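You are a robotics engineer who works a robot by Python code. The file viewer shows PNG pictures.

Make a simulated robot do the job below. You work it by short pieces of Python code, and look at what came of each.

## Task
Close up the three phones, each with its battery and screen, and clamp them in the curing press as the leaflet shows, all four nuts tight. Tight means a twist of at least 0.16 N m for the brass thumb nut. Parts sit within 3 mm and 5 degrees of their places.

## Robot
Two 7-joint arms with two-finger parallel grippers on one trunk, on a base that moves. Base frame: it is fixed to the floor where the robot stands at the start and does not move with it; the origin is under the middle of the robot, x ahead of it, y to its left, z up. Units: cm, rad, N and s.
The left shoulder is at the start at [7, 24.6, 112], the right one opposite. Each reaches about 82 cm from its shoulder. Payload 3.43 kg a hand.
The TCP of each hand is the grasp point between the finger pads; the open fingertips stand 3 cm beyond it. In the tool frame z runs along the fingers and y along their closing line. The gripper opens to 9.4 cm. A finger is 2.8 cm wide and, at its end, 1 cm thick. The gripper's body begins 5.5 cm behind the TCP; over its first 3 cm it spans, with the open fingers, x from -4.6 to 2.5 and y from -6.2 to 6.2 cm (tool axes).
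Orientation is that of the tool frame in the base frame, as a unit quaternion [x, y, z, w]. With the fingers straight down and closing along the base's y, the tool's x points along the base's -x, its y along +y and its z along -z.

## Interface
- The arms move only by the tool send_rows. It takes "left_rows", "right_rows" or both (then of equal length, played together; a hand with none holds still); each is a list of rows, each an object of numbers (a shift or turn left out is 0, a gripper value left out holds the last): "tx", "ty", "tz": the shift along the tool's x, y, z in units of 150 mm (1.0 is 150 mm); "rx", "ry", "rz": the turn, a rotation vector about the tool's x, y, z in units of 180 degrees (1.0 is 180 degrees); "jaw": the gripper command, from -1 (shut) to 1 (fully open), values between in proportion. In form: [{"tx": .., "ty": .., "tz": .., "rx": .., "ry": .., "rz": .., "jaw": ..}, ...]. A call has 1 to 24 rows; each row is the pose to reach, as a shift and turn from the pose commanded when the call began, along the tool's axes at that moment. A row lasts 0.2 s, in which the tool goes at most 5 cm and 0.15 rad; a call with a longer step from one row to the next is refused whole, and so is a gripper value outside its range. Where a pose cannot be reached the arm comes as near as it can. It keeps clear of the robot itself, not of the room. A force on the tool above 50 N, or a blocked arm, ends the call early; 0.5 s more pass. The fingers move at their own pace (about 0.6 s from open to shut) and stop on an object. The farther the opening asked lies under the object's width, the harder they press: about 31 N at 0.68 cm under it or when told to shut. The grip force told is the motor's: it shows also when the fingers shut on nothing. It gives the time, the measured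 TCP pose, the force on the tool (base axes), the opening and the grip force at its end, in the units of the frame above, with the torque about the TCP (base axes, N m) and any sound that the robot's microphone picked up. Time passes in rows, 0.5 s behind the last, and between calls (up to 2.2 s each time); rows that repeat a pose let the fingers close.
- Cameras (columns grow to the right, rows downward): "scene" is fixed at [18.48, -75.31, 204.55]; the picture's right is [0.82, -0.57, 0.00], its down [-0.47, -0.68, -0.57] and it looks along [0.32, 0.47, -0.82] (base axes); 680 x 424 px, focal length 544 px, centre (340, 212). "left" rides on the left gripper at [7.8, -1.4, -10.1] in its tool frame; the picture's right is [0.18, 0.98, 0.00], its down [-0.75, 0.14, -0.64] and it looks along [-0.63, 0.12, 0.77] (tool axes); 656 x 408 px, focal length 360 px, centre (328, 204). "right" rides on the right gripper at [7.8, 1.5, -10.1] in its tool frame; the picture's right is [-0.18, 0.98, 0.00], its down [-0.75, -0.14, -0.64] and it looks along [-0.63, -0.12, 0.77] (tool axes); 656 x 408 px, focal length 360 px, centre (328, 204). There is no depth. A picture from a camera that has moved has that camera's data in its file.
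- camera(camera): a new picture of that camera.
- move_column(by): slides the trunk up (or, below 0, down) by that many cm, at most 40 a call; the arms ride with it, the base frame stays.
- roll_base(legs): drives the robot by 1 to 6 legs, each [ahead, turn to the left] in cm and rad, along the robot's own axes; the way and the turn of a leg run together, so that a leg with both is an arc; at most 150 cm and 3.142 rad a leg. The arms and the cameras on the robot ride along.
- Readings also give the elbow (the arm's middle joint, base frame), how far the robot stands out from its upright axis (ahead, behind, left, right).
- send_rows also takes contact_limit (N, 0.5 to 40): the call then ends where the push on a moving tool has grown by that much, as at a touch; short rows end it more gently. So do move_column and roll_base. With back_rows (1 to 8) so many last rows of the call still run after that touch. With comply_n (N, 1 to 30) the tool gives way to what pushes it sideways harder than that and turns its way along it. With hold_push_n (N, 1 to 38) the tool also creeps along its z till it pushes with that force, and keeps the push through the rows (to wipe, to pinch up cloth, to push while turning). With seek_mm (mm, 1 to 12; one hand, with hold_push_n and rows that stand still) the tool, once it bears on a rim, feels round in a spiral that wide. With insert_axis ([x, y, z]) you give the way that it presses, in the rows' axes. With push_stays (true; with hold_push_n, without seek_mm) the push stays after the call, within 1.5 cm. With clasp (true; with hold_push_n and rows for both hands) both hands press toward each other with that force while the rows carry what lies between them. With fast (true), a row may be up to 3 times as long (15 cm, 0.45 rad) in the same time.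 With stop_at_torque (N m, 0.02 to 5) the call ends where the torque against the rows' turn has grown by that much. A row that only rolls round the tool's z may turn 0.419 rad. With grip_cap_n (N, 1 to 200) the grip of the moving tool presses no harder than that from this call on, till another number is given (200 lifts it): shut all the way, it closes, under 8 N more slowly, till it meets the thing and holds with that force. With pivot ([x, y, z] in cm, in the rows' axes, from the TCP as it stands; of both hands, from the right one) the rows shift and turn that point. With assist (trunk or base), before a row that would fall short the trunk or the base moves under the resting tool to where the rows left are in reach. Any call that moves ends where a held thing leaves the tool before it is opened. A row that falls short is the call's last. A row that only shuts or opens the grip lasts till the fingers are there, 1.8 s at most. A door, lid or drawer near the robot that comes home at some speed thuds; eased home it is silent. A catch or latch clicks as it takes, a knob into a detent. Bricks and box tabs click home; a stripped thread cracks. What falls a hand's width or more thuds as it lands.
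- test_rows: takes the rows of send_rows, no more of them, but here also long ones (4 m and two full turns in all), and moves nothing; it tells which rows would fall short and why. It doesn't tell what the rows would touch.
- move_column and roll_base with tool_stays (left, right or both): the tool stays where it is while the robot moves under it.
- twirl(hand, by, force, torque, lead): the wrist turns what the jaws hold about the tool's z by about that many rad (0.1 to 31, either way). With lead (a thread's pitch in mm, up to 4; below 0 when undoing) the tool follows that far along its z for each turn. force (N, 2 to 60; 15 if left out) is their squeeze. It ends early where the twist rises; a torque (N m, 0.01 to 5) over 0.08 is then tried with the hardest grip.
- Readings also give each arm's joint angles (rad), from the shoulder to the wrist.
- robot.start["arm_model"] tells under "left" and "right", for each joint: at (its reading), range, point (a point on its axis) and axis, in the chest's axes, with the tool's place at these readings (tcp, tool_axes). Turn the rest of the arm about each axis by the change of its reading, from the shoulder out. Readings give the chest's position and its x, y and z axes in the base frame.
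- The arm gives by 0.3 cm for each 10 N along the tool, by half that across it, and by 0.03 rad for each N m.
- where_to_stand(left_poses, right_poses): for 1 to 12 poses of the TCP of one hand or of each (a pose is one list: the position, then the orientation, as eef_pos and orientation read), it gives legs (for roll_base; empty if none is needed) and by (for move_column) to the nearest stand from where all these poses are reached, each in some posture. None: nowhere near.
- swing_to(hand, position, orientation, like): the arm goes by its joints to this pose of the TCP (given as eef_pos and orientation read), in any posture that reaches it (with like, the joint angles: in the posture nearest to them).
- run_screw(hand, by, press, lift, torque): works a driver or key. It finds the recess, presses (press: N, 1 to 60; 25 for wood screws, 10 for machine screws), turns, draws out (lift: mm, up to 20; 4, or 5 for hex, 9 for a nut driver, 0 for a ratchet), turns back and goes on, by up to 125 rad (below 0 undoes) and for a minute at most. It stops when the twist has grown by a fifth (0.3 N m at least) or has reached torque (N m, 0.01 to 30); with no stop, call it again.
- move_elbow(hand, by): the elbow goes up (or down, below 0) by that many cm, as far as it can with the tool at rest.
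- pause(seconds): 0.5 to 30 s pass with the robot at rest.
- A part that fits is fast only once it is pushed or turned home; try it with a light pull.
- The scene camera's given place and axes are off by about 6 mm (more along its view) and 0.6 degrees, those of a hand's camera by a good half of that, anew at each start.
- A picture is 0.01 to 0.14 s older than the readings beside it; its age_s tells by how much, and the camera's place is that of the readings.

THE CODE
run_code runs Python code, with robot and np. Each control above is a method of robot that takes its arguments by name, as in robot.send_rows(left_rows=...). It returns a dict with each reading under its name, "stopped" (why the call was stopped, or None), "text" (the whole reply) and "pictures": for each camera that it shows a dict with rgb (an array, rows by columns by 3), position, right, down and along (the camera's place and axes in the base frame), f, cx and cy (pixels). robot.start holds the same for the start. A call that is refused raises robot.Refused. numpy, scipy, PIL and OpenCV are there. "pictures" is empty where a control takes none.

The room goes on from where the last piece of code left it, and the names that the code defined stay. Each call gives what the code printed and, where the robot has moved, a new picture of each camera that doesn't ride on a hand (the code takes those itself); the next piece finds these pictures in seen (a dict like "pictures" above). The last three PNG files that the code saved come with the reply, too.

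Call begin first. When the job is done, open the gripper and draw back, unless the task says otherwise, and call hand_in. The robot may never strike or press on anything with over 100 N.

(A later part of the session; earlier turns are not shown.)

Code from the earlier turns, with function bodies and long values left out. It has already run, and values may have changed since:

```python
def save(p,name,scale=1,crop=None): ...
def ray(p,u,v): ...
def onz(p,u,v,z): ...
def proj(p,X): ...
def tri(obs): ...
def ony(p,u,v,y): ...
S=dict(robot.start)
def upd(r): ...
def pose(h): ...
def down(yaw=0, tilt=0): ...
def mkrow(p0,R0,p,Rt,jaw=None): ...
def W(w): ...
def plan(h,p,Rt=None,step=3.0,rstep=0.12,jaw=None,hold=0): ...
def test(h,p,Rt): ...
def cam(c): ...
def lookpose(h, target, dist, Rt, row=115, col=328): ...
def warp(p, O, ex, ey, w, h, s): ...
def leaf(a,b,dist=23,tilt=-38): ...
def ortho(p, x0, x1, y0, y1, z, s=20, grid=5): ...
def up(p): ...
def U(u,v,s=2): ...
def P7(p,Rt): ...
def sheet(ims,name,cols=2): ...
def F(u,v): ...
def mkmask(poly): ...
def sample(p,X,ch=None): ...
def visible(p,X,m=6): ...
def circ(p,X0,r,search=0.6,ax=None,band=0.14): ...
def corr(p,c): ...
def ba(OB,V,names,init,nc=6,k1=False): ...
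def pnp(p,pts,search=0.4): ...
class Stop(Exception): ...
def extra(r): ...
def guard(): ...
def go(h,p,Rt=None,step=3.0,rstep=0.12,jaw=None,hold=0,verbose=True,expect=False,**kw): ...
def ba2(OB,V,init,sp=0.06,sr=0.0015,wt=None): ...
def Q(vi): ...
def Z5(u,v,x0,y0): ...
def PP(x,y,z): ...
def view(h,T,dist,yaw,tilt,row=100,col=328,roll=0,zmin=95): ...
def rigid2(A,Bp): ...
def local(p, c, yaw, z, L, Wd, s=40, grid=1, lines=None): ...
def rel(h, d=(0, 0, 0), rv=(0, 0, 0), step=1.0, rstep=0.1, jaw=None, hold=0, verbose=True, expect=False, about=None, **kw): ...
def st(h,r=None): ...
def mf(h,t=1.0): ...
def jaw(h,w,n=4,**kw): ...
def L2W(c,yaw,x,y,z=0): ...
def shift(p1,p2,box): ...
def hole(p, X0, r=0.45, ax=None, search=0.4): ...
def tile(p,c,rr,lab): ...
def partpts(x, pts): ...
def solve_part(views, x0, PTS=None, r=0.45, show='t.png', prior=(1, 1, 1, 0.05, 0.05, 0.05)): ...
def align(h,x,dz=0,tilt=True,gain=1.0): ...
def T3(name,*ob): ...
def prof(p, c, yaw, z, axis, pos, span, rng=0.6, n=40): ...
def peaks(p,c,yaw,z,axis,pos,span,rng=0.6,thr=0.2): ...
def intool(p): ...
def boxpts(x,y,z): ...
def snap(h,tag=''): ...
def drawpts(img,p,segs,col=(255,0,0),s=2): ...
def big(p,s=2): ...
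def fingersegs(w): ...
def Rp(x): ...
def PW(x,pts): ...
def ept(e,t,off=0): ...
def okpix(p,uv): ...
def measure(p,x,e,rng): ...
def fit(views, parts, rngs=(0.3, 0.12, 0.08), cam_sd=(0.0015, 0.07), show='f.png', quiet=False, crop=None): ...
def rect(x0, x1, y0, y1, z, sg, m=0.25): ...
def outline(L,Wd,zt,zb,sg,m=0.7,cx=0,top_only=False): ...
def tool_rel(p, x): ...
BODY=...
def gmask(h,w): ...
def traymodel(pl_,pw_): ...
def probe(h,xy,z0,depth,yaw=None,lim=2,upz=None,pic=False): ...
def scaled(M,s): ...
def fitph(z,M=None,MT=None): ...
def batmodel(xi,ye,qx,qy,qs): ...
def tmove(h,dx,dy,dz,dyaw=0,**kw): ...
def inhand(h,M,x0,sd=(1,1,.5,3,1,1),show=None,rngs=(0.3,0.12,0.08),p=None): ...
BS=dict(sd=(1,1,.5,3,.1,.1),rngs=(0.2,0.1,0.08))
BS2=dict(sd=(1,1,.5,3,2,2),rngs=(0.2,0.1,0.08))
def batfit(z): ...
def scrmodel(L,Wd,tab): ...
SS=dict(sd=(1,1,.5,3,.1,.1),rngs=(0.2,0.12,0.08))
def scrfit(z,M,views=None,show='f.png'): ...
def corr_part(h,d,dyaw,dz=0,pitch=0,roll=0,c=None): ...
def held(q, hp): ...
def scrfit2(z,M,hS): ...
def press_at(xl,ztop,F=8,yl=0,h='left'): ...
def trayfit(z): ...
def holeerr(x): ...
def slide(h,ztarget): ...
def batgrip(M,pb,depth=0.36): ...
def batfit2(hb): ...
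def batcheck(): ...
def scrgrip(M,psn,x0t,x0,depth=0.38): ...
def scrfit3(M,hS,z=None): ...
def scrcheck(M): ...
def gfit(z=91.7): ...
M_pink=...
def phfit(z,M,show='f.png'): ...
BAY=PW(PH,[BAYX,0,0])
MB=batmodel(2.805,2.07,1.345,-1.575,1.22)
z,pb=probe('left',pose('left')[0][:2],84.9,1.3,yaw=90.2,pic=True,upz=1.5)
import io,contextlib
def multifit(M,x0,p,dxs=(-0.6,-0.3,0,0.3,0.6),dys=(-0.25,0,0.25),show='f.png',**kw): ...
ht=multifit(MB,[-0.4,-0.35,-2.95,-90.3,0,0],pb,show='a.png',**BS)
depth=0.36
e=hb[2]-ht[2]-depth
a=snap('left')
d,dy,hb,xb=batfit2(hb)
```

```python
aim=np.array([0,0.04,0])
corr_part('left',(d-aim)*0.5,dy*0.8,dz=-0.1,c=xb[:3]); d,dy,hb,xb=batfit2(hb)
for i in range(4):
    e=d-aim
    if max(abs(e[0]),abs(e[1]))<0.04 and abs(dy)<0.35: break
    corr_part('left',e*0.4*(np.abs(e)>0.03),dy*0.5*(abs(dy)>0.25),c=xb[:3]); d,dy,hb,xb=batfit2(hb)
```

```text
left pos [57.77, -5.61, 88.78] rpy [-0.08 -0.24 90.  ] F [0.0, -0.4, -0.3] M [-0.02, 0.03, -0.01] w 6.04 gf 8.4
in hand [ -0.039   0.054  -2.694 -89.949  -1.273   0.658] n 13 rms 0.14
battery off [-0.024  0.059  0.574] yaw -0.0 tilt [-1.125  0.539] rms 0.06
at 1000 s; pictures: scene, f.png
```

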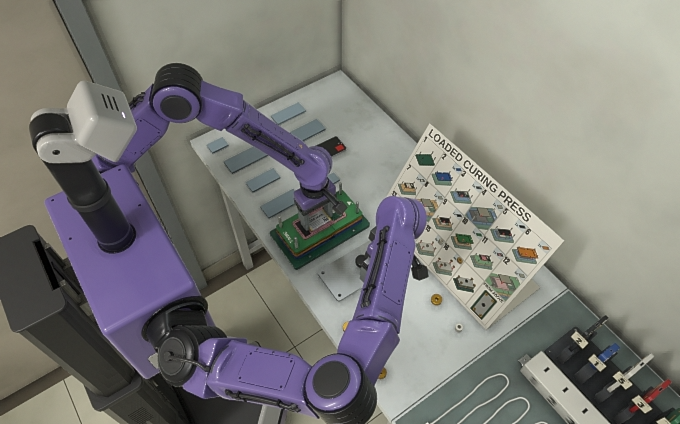

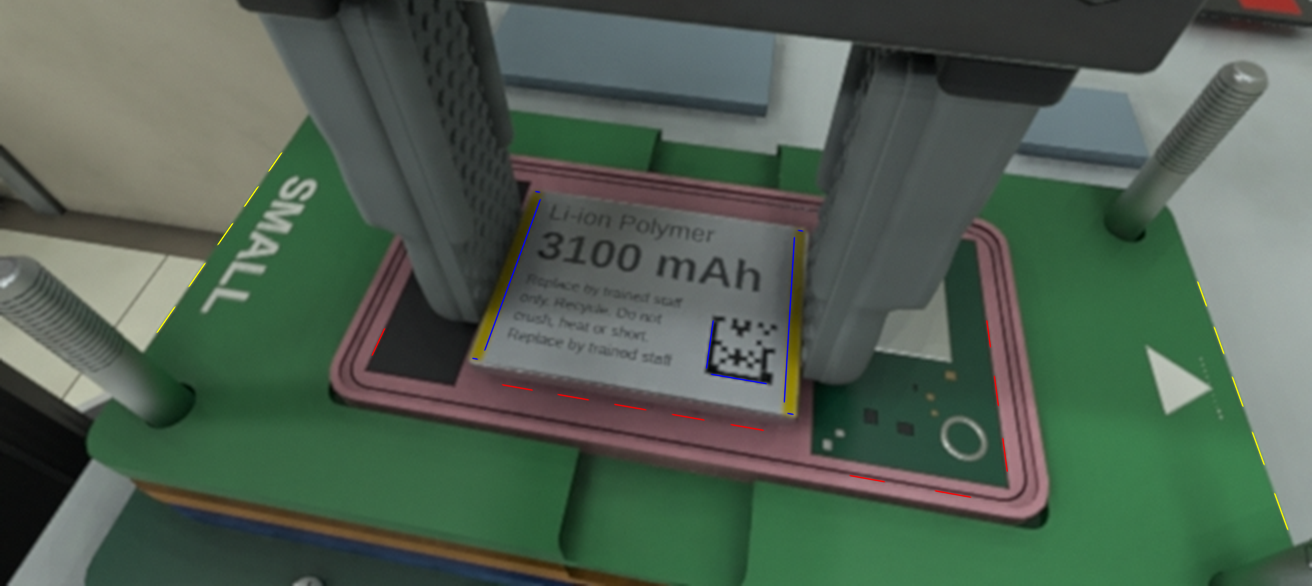

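```python
r=rel('left',(0,0,-0.6),step=0.03,contact_limit=1.5,expect=True); print(mf('left',0.7))
d,dy,hb,xb=batfit2(hb)
```

```text
['stopped in row 16 (left hand): the force on the tool changed by as much as was asked; the commanded pose now l']
left pos [57.59, -5.8, 88.58] rpy [-0.08 -0.24 90.  ] F [-0.4, 1.1, -0.5] M [-0.03, -0.02, 0.01] w 6.04 gf 8.5
[0.08 0.13 0.36]
in hand [ -0.043   0.053  -2.696 -89.915  -1.533   0.742] n 13 rms 0.16
battery off [-0.032  0.026  0.276] yaw 0.28 tilt [-1.337  0.657] rms 0.18
at 1005 s; pictures: scene, f.png
```

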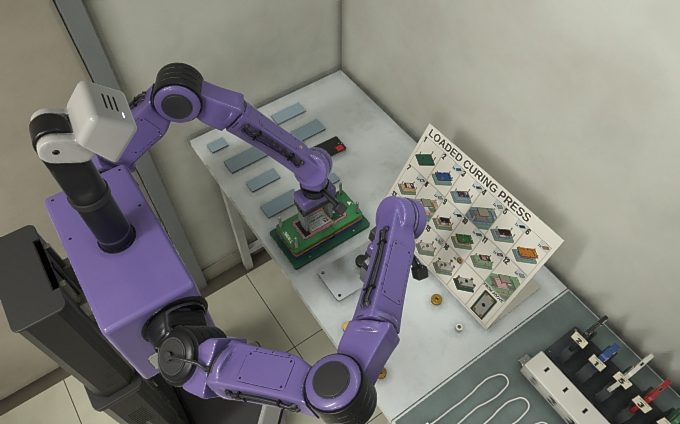

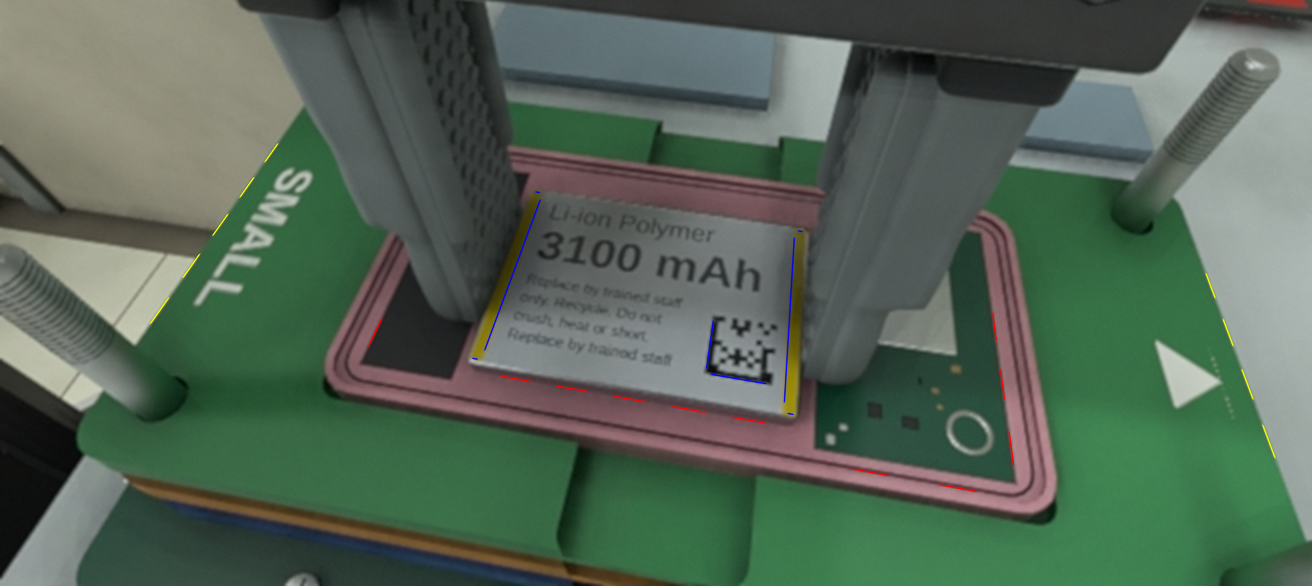

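```python
jaw('left',6.8,n=6)
rel('left',(0,0,1.5),step=0.3,hold=2)
F_=batcheck()
a=snap('left'); save(big(a,3)[450:1200,400:1700],'b.png')
```

```text
left pos [57.59, -5.75, 88.54] rpy [-0.08 -0.24 90.  ] F [-0.5, -0.9, 0.4] M [0.02, -0.01, -0.02] w 6.83 gf 0.1
left pos [57.72, -5.66, 90.07] rpy [-0.08 -0.24 90.  ] F [-0.3, -0.4, -0.4] M [-0.01, 0.0, 0.02] w 6.83 gf 0.1
ba [57.736 -5.734 85.688  0.045  0.732  0.041] sd [0.02 0.03 0.06 0.41 0.66 0.8 ] n [12] rms 0.44
ph [58.584 -5.666 85.548  0.073 -0.     0.   ] sd [0.02 0.02 0.02 0.14 0.01 0.01] n [5] rms 0.05
tr [58.607 -5.699 85.406  0.126 -0.    -0.   ] sd [0.02 0.02 0.02 0.09 0.01 0.01] n [13] rms 0.05
circles [] cam [[-0.01, -0.02, -0.02]]
[-0.04  -0.066  0.14 ]
at 1008 s; pictures: scene, f.png, a.png, b.png
```

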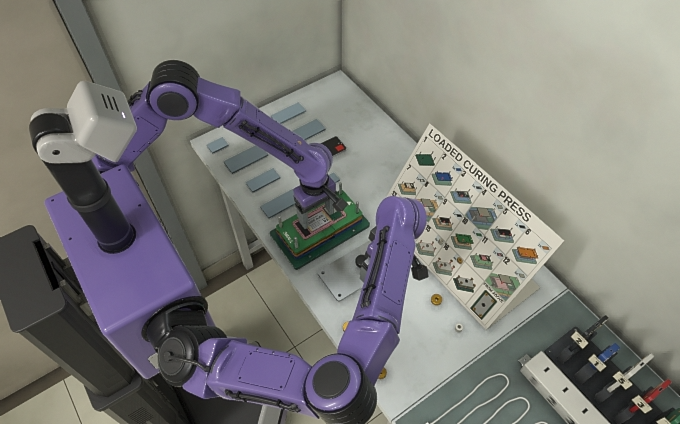

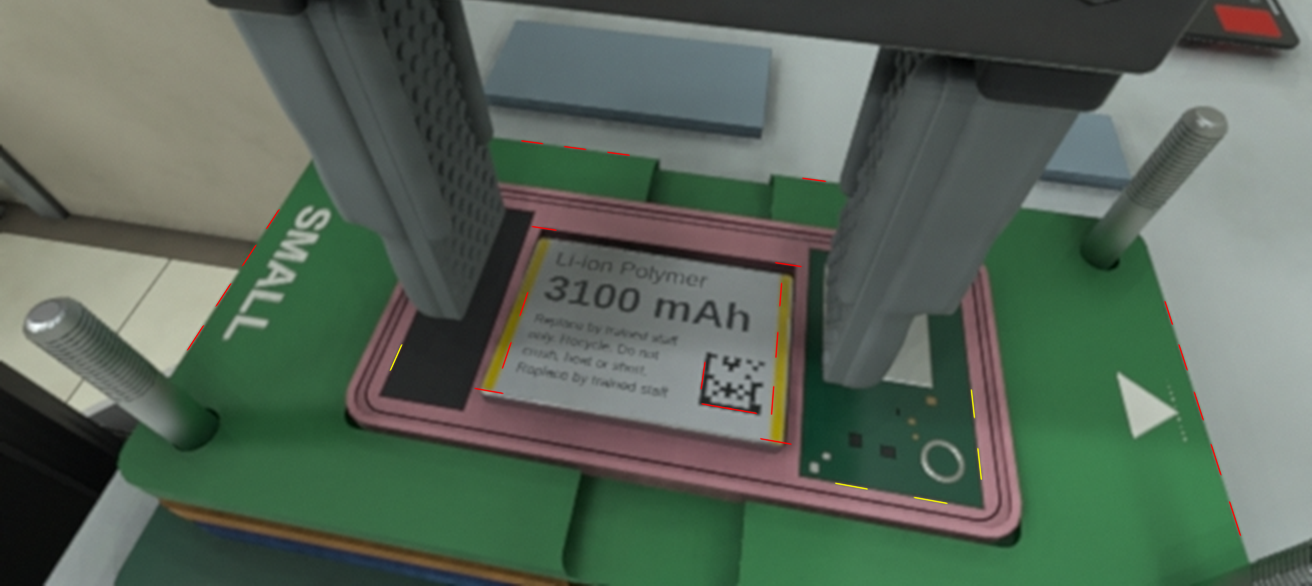

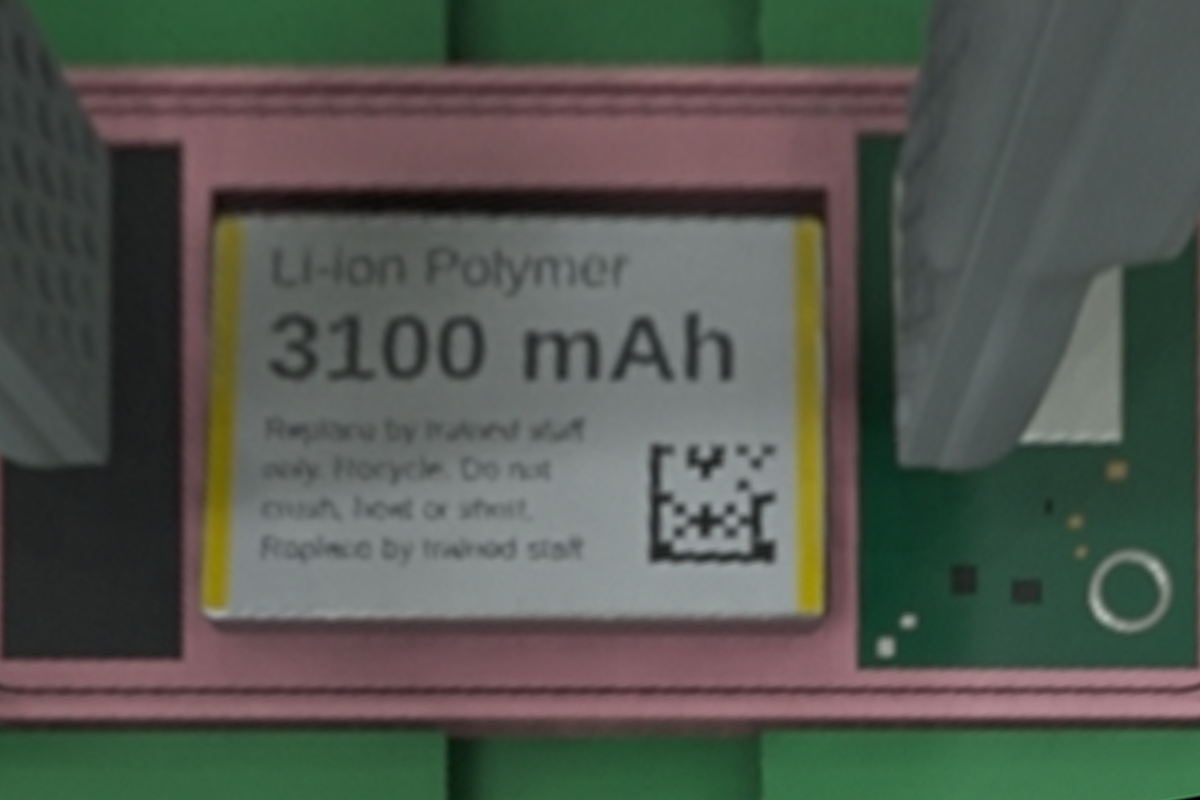

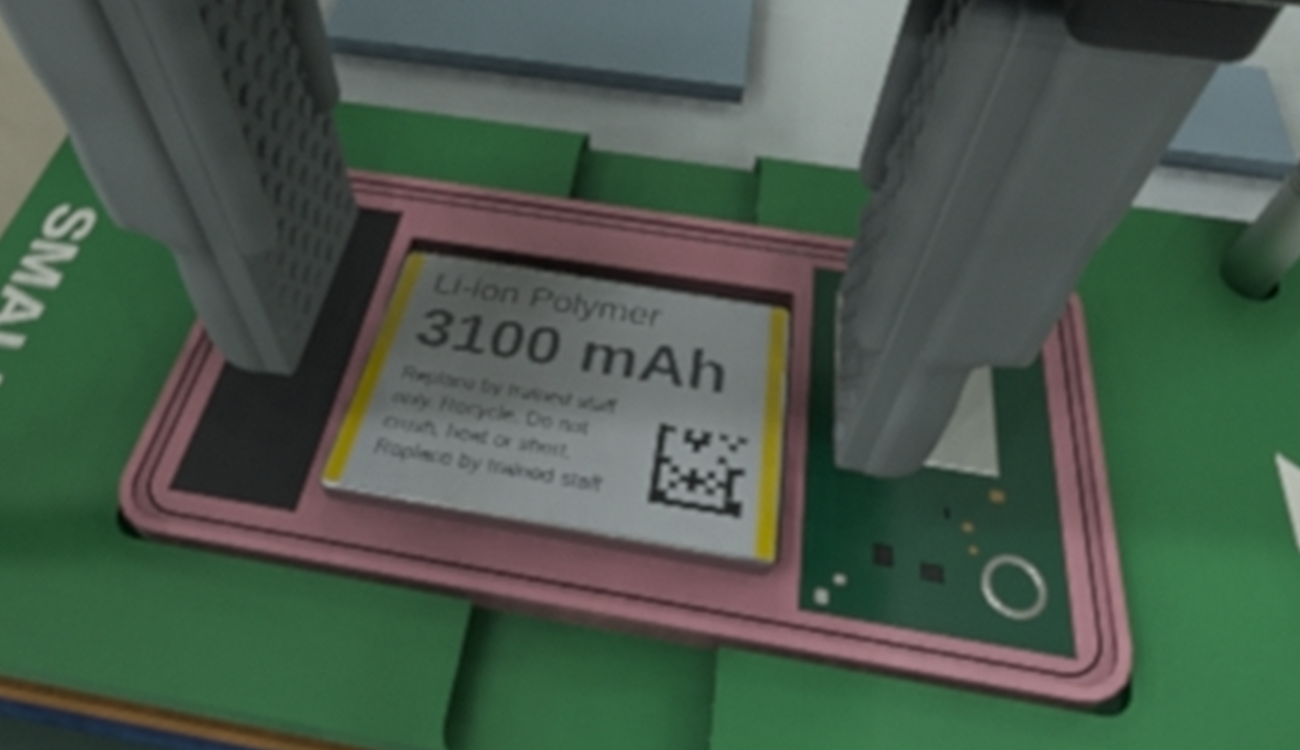

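```python
jaw('left',0.6,n=6)
go('left',[BAY[0],BAY[1]-0.1,89.5],down(90.1),hold=2,step=0.5)
r=rel('left',(0,0,-1.0),step=0.05,contact_limit=1.5,expect=True); print(mf('left',0.5))
p0,R0=pose('left')
rows=[dict(tz=0)]*2+[mkrow(p0,R0,p0+[0,0.03*i,0],R0) for i in range(1,11)]
rows+=[rows[-1]]*3
r=upd(robot.send_rows(left_rows=rows,hold_push_n=2.5)); print(extra(r)); st('left')
rel('left',(0,0,1.6),step=0.4,hold=1)
jaw('left',6.8,n=6)
F_=batcheck()
a=snap('left'); save(big(a,3)[450:1200,400:1700],'b.png')
```

```text
left pos [57.74, -5.71, 90.07] rpy [ 0.   -0.32 90.  ] F [-0.7, -1.1, -0.2] M [0.0, 0.03, -0.02] w 0.65 gf 0.1
left pos [57.77, -5.75, 89.46] rpy [-0.24  0.41 90.  ] F [0.1, -0.2, 0.5] M [-0.01, -0.02, 0.01] w 0.65 gf 0.1
['stopped in row 18 (left hand): the force on the tool changed by as much as was asked; the commanded pose now l']
left pos [57.77, -5.83, 88.81] rpy [-0.16  0.49 90.  ] F [0.5, 0.1, -0.1] M [0.01, 0.0, 0.0] w 0.65 gf 0.3
[-0.4   0.24  0.23]
['stops so far: 3, the hardest at 57 N']
left pos [57.79, -5.51, 88.49] rpy [-0.16  0.49 90.  ] F [-0.6, -0.7, 0.5] M [-0.02, -0.02, -0.02] w 0.65 gf 0.1
left pos [57.73, -5.4, 90.05] rpy [-0.24  0.41 90.  ] F [-1.1, 1.0, -0.7] M [-0.01, 0.0, -0.01] w 0.65 gf 0.1
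left pos [57.76, -5.43, 90.05] rpy [-0.16  0.49 90.  ] F [0.3, 1.0, -0.1] M [0.02, 0.01, 0.02] w 6.77 gf 0.0
ba [57.735 -5.702 85.434  0.119  1.275 -0.129] sd [0.02 0.03 0.05 0.34 0.69 0.74] n [11] rms 0.14
ph [58.588 -5.667 85.552  0.074 -0.     0.   ] sd [0.02 0.02 0.02 0.14 0.01 0.01] n [5] rms 0.07
tr [58.606 -5.698 85.413  0.122 -0.    -0.   ] sd [0.02 0.02 0.02 0.09 0.01 0.01] n [13] rms 0.04
circles [] cam [[-0.0, -0.08, 0.05]]
[-0.046 -0.034 -0.118]
at 1025 s; pictures: scene, f.png, a.png, b.png
```

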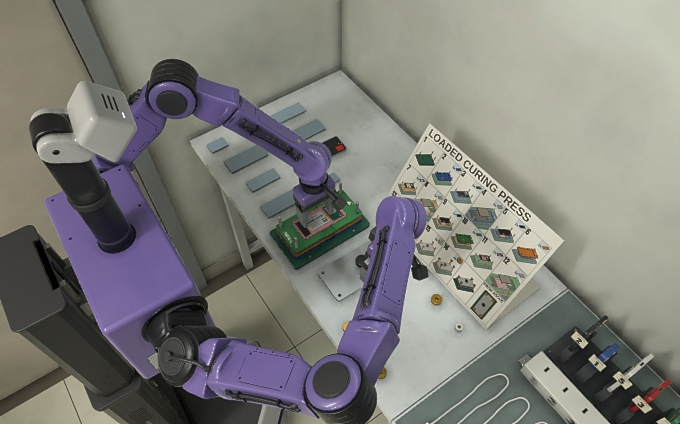

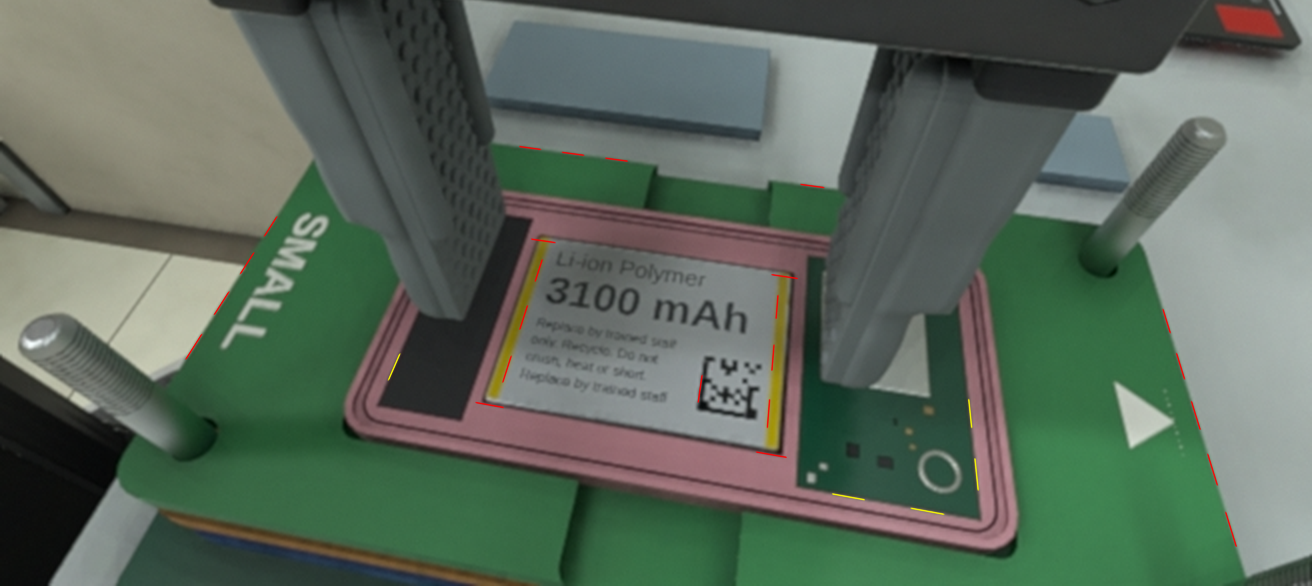

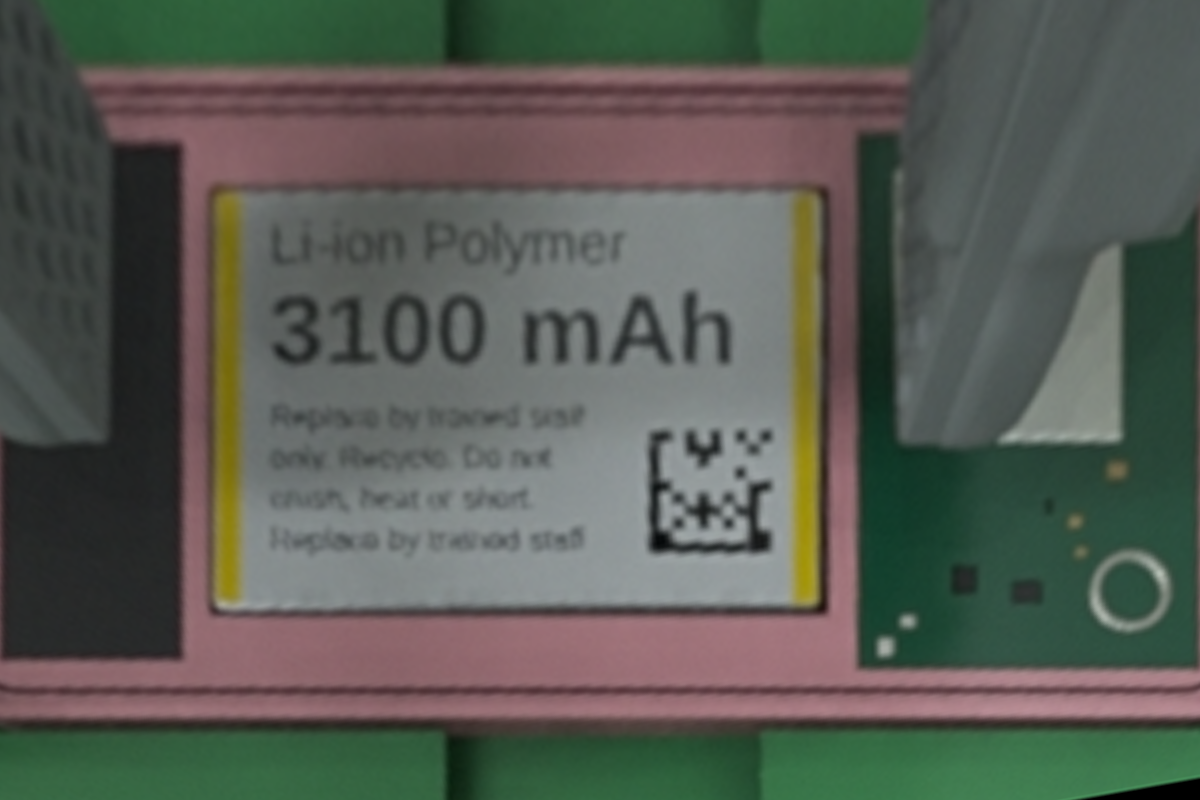

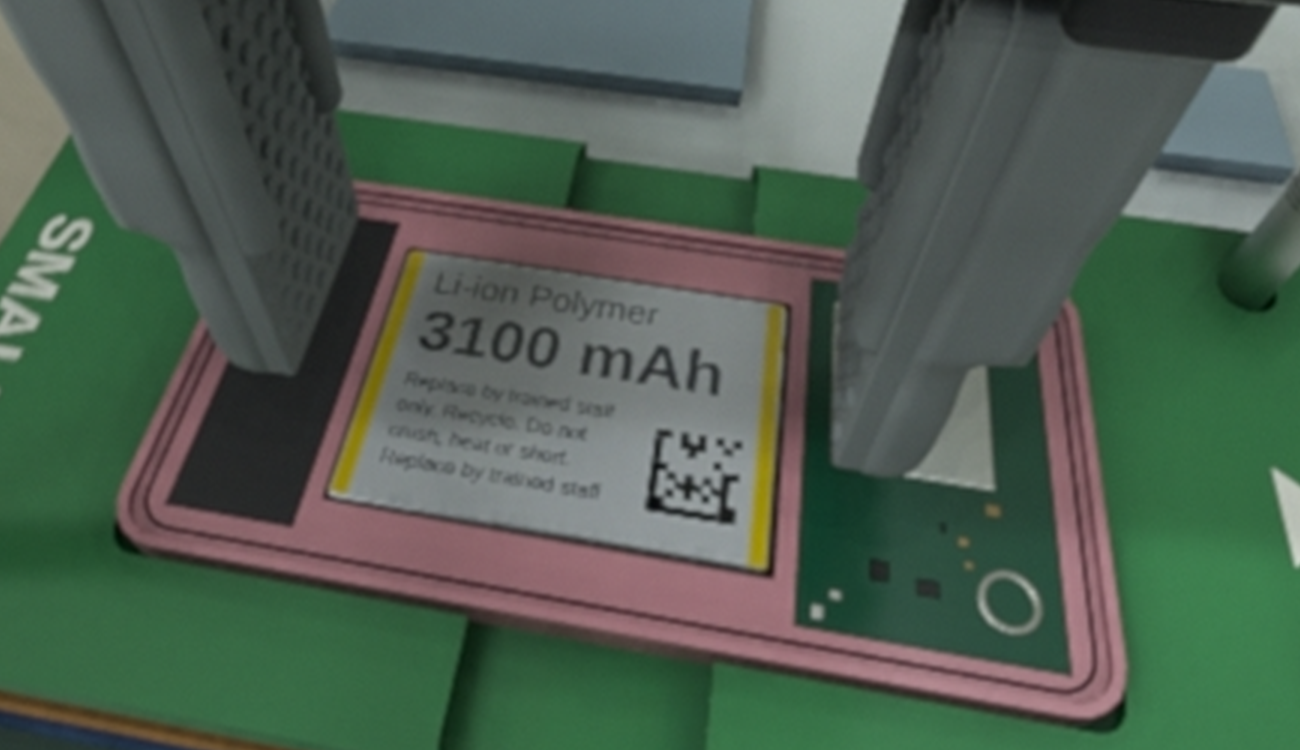

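```python
go('left',[57.8,-5.5,97],down(90),step=2,jaw=1,verbose=False)
go('left',[66,12,97],down(30),step=2.5,verbose=False)
go('left',[72,17,94],down(0),step=2.5,verbose=False)
p1=view('left',[74.5,17,81.06],24,0,10,row=125,zmin=88); st('left'); print(S['left_elbow'])
save(local(p1,[74.5,17],0,81.06,18,9,65),'a.png'); save(big(p1),'b.png')
```

```text
left pos [73.39, 16.4, 92.72] rpy [-0.36  9.87 -0.15] F [0.2, 0.2, -0.1] M [-0.01, 0.0, -0.05] w 9.35 gf 0.1
[44.16, 21.97, 118.07]
at 1032 s; pictures: scene, a.png, b.png
```

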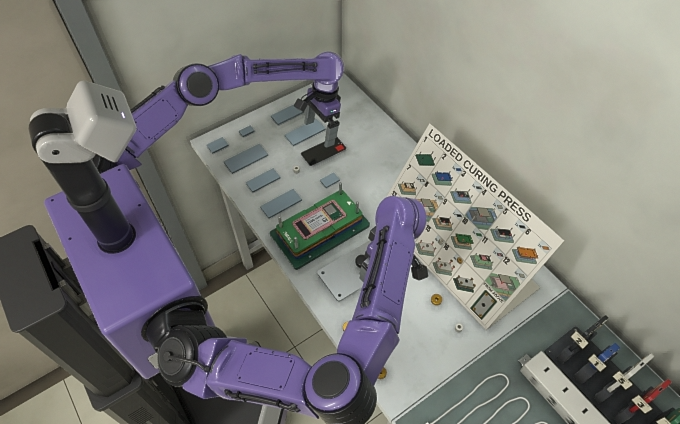

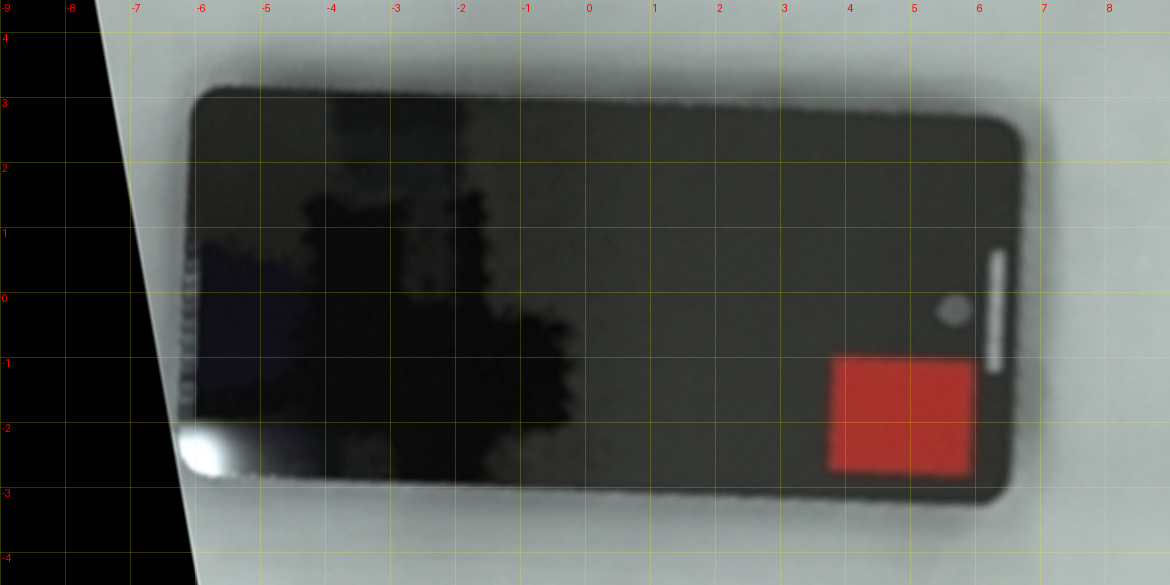

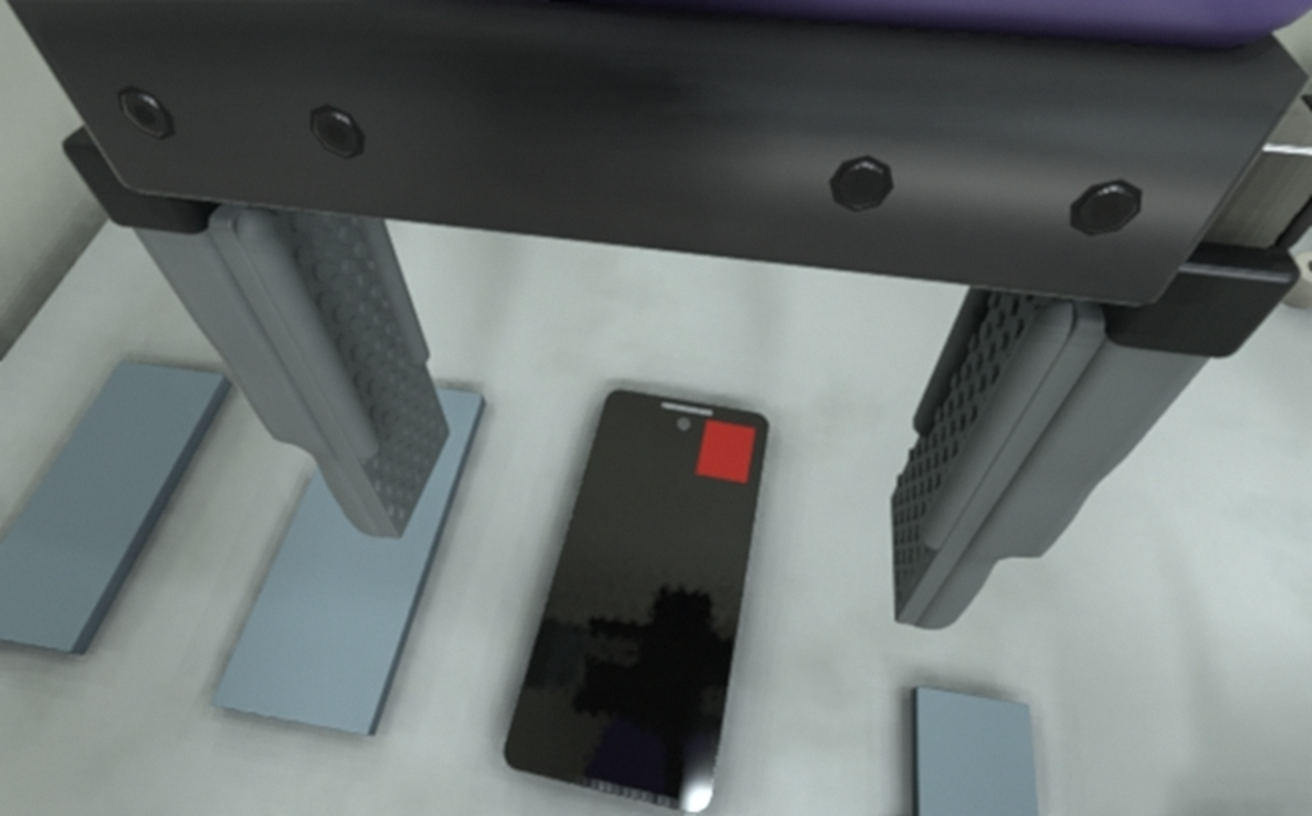

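```python
c=[74.76,16.94]; yw=-2.2
for ax,pos,span in(('x',6.42,(0.5,2.2)),('x',-6.42,(1,2.2)),('y',3,(-5,-1)),('y',3,(1,5)),('y',-3,(-4,-1)),('y',-3,(1,5)),('x',3.65,(-2.3,-1)),('x',5.82,(-2.3,-1)),('y',-2.54,(3.9,5.6)),('y',-0.78,(3.9,5.6))):
    print(ax,pos,peaks(p1,c,yw,81.06,ax,pos,span,0.35))
M_sS=scrmodel(12.83,5.99,(3.635,5.815,-2.535,-0.78))
F_=fit([(p1,[],['sc'])],{'sc':(M_sS,[74.76,16.94,81.06,-2.2,0,0],[.5,.5,.3,2,.1,.1])},show=None); xs=F_['sc']
go('left',[xs[0],xs[1],88],down(xs[3]),jaw=W(0.6),hold=2,step=2)
z,psn=probe('left',PW(xs,[0,0,0]),84.8,1.2,yaw=xs[3],pic=True,upz=1.6)
ht=multifit(M_sS,[0,0,-2.95,0,0,0],psn,dxs=(-0.25,0,0.25),dys=(0,),show='a.png',**SS)
jaw('left',7.4,n=5)
hs_=multifit(M_sS,[0,0,-4.55,0,0,0],snap('left'),dxs=(-0.25,0,0.25),dys=(0,),**SS)
```

```text
x 6.42 [(6.18, -2.9), (6.41, 7.3), (6.74, 0.7)]
x -6.42 [(-6.71, -1.7), (-6.44, -12.9)]
y 3 [(3.02, 7.7), (3.29, 1.8)]
y 3 [(3.01, 5.7), (3.31, 1.8)]
y -3 [(-3.31, -1.2), (-2.98, -12.6)]
y -3 [(-3.31, -1.1), (-3.0, -9.7)]
x 3.65 [(3.58, 5.1)]
x 5.82 [(5.76, -4.8)]
y -2.54 [(-2.53, 5.7)]
y -0.78 [(-0.78, -5.5)]
sc [74.712 16.954 81.093 -2.353  0.003 -0.017] sd [0.08 0.08 0.08 0.14 0.1  0.1 ] n [28] rms 0.19
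circles [] cam [[-0.0, -0.0, 0.0]]
left pos [74.71, 16.89, 87.95] rpy [ 0.34  0.24 -2.18] F [0.8, -0.1, -0.5] M [-0.01, 0.02, 0.01] w 7.26 gf 0.0
['stopped in row 16 (left hand): the force on the tool changed by as much as was asked; the commanded pose now l']
touch [74.71, 17.03, 84.01] [0.07 0.17 0.48]
in hand [-0.     0.101 -2.832  0.143  0.     0.006] n 12 rms 0.05
left pos [74.72, 16.98, 85.59] rpy [-0.11 -0.23 -2.29] F [-0.1, -0.7, -0.4] M [0.0, 0.0, 0.01] w 7.47 gf 0.0
in hand [-0.147  0.032 -4.454  0.104  0.007  0.024] n 25 rms 0.1
at 1043 s; pictures: scene, a.png, f.png
```

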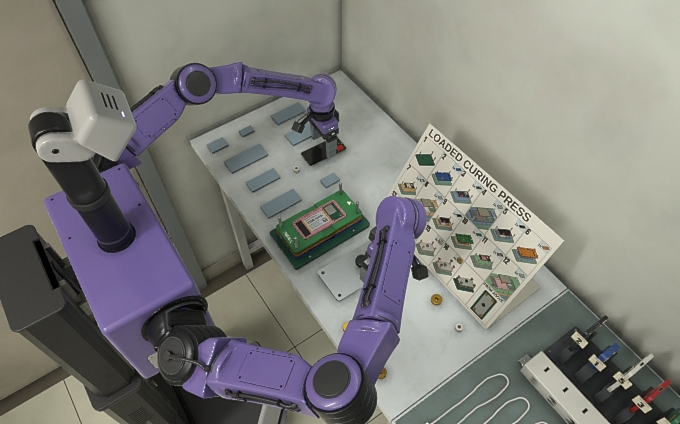

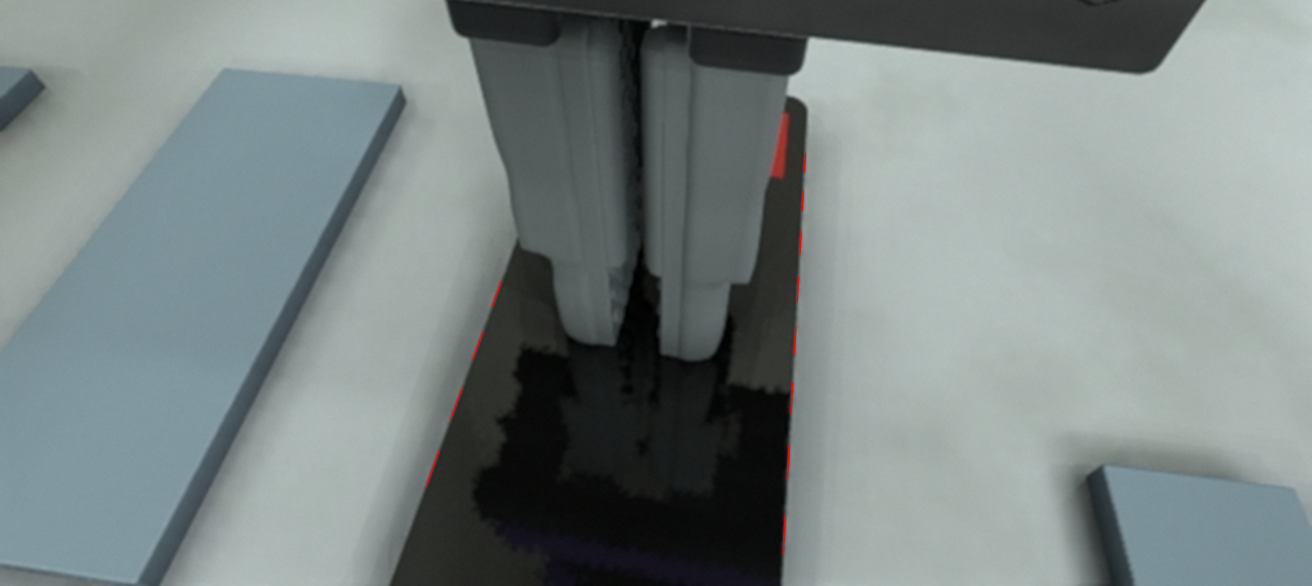

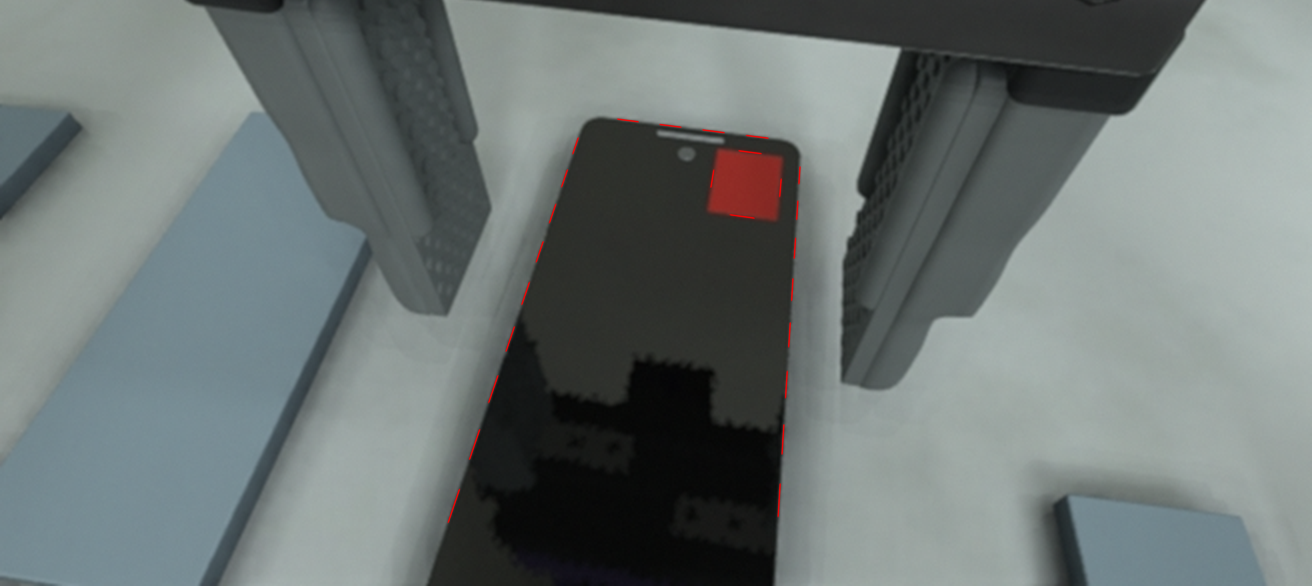

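```python
M_sS=scrmodel(12.85,6.01,(3.595,5.775,-2.535,-0.785))
hS=scrgrip(M_sS,psn,ht,hs_)
```

```text
in hand [-0.     0.106 -2.874  0.141  0.     0.01 ] n 12 rms 0.06
in hand [-0.092  0.036 -4.502  0.115  0.001  0.051] n 25 rms 0.12
in hand [ 0.029  0.069 -4.491  0.107 -0.007  0.028] n 25 rms 0.12
left pos [74.57, 17.01, 83.55] rpy [-0.11 -0.23 -2.29] F [-0.4, 0.3, 0.1] M [-0.01, 0.01, 0.01] w 7.47 gf 0.0
in hand [ 0.017  0.072 -2.392  0.12  -0.009  0.052] n 27 rms 0.17
in hand [ 0.014  0.091 -2.585  0.105 -0.017  0.094] n 27 rms 0.14
depth 0.2889340360011343
Traceback (most recent call last):
  File "code142", line 2, in <module>
    hS=scrgrip(M_sS,psn,ht,hs_)
  File "code102", line 13, in scrgrip
    print('depth',hs_[2]-ht[2]); assert 0.3<hs_[2]-ht[2]<0.52
                                        ^^^^^^^^^^^^^^^^^^^^^
AssertionError
at 1047 s; pictures: scene
```

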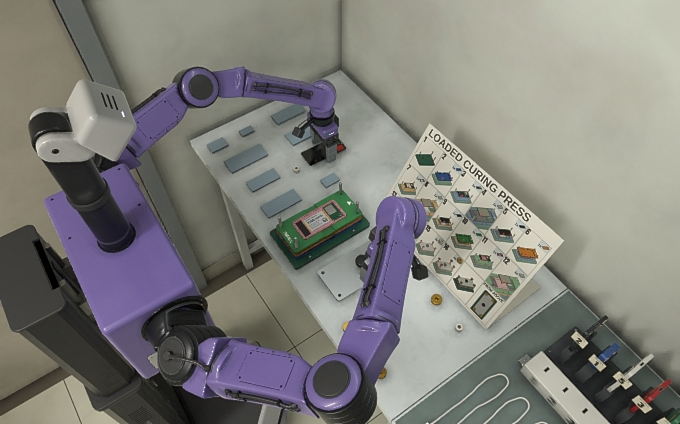

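```python
ht=inhand('left',M_sS,ht,p=psn,**SS)
for i in range(4):
    hs_=inhand('left',M_sS,[0,0.07,-2.5,0.1,0,0],**SS); dep=hs_[2]-ht[2]; print('depth',dep)
    if 0.33<dep<0.5: break
    tmove('left',0,0,-0.02*np.sign(0.4-dep),hold=2,verbose=False)
assert 0.33<dep<0.5
jaw('left',0,n=8,grip_cap_n=10)
h0=inhand('left',M_sS,hs_,sd=(1,1,.5,3,.15,.2),rngs=(0.15,0.1,0.08))
rel('left',(0,0,0.6),step=0.15,hold=1,verbose=False); print(mf('left',2))
hS=inhand('left',M_sS,h0,sd=(1,1,.5,3,.15,.2),rngs=(0.15,0.1,0.08),show='f.png')
```

```text
in hand [-0.     0.106 -2.874  0.141  0.     0.01 ] n 12 rms 0.06
in hand [ 0.011  0.091 -2.586  0.102 -0.009  0.05 ] n 27 rms 0.15
depth 0.28804601284736275
in hand [ 0.001  0.081 -2.579  0.103 -0.009  0.051] n 27 rms 0.15
depth 0.2951333199924644
in hand [-0.098  0.137 -2.561  0.107 -0.008  0.044] n 26 rms 0.14
depth 0.3129220548262932
in hand [-0.012  0.094 -2.542  0.127 -0.009  0.047] n 26 rms 0.15
depth 0.3317662447201415
left pos [74.67, 17.02, 83.65] rpy [ 0.   -0.23 -2.29] F [-0.5, -1.3, -0.1] M [0.0, 0.01, 0.0] w 5.96 gf 8.3
in hand [-0.034  0.05  -2.509  0.006 -0.028  0.163] n 17 rms 0.13
[ 0.08 -0.08 -0.19]
in hand [-0.025  0.05  -2.509  0.005 -0.045  0.245] n 17 rms 0.12
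at 1055 s; pictures: scene, f.png
```

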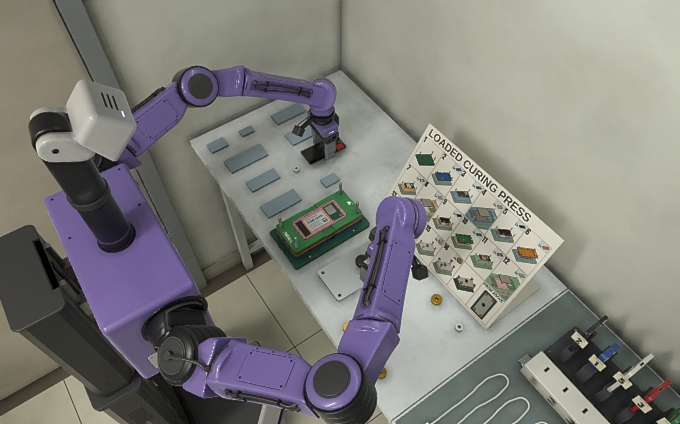

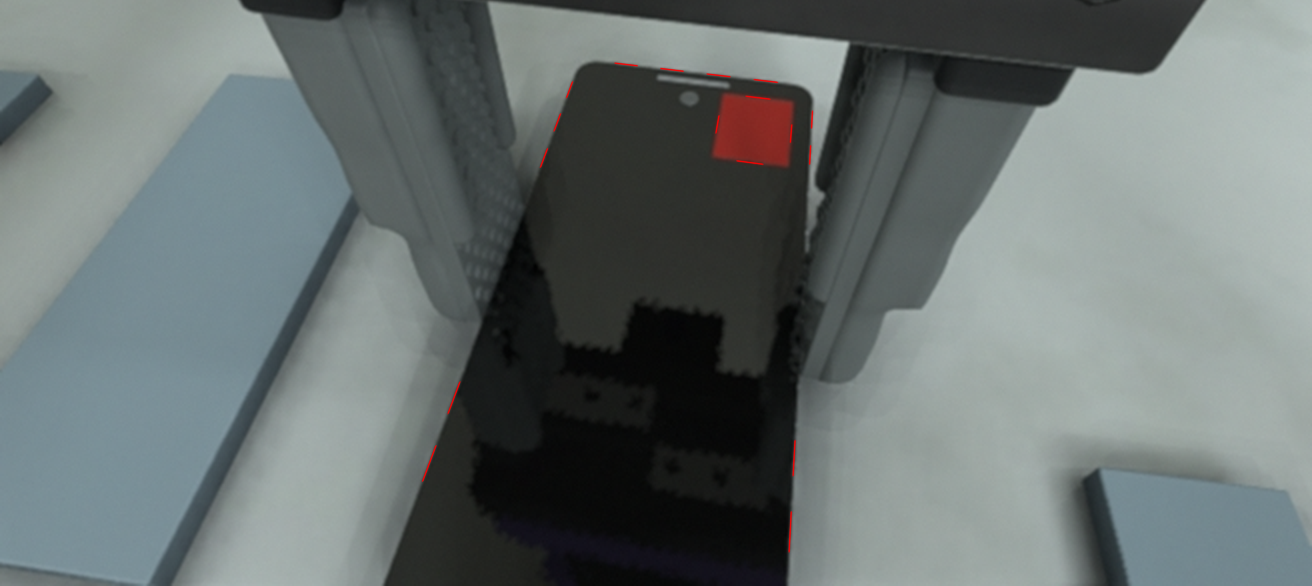

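```python
go('left',[74.6,17,88],down(-2),step=1,verbose=False)
go('left',[70,14,96],down(0),step=1.5,verbose=False)
go('left',[58.62,-5.72,96],down(0.1),step=1.5,hold=1)
go('right',[58.5,-20,101.2],down(100,-8),step=2,hold=2)
go('left',[58.62,-5.72,89.1],down(0.1),step=1.0,hold=3,contact_limit=3)
hS2=inhand('left',M_sS,hS,sd=(1,1,.5,3,.15,.2),rngs=(0.15,0.1,0.08))
d,dy,xs=scrfit3(M_sS,hS)
```

```text
left pos [58.67, -5.79, 95.82] rpy [-0.23  0.23  0.46] F [0.0, -0.2, 0.0] M [0.01, -0.02, 0.01] w 5.96 gf 8.3
right pos [58.47, -19.91, 101.0] rpy [ -0.11  -7.73 100.01] F [-0.6, 0.9, -0.4] M [-0.02, -0.02, -0.01] w 9.38 gf 0.0
left pos [58.6, -5.56, 89.28] rpy [-0.11  0.23 -0.11] F [0.7, -0.5, -1.2] M [-0.01, -0.01, 0.02] w 5.96 gf 8.9
in hand [ 0.021  0.054 -2.546 -0.026 -0.067  0.381] n 18 rms 0.18
fit [-0.106  0.004  1.089] yaw -0.16 | hand [-0.131  0.001  1.114] yaw -0.15 tilt [-0.163  0.501] rms 0.22
at 1068 s; pictures: scene, f.png
```

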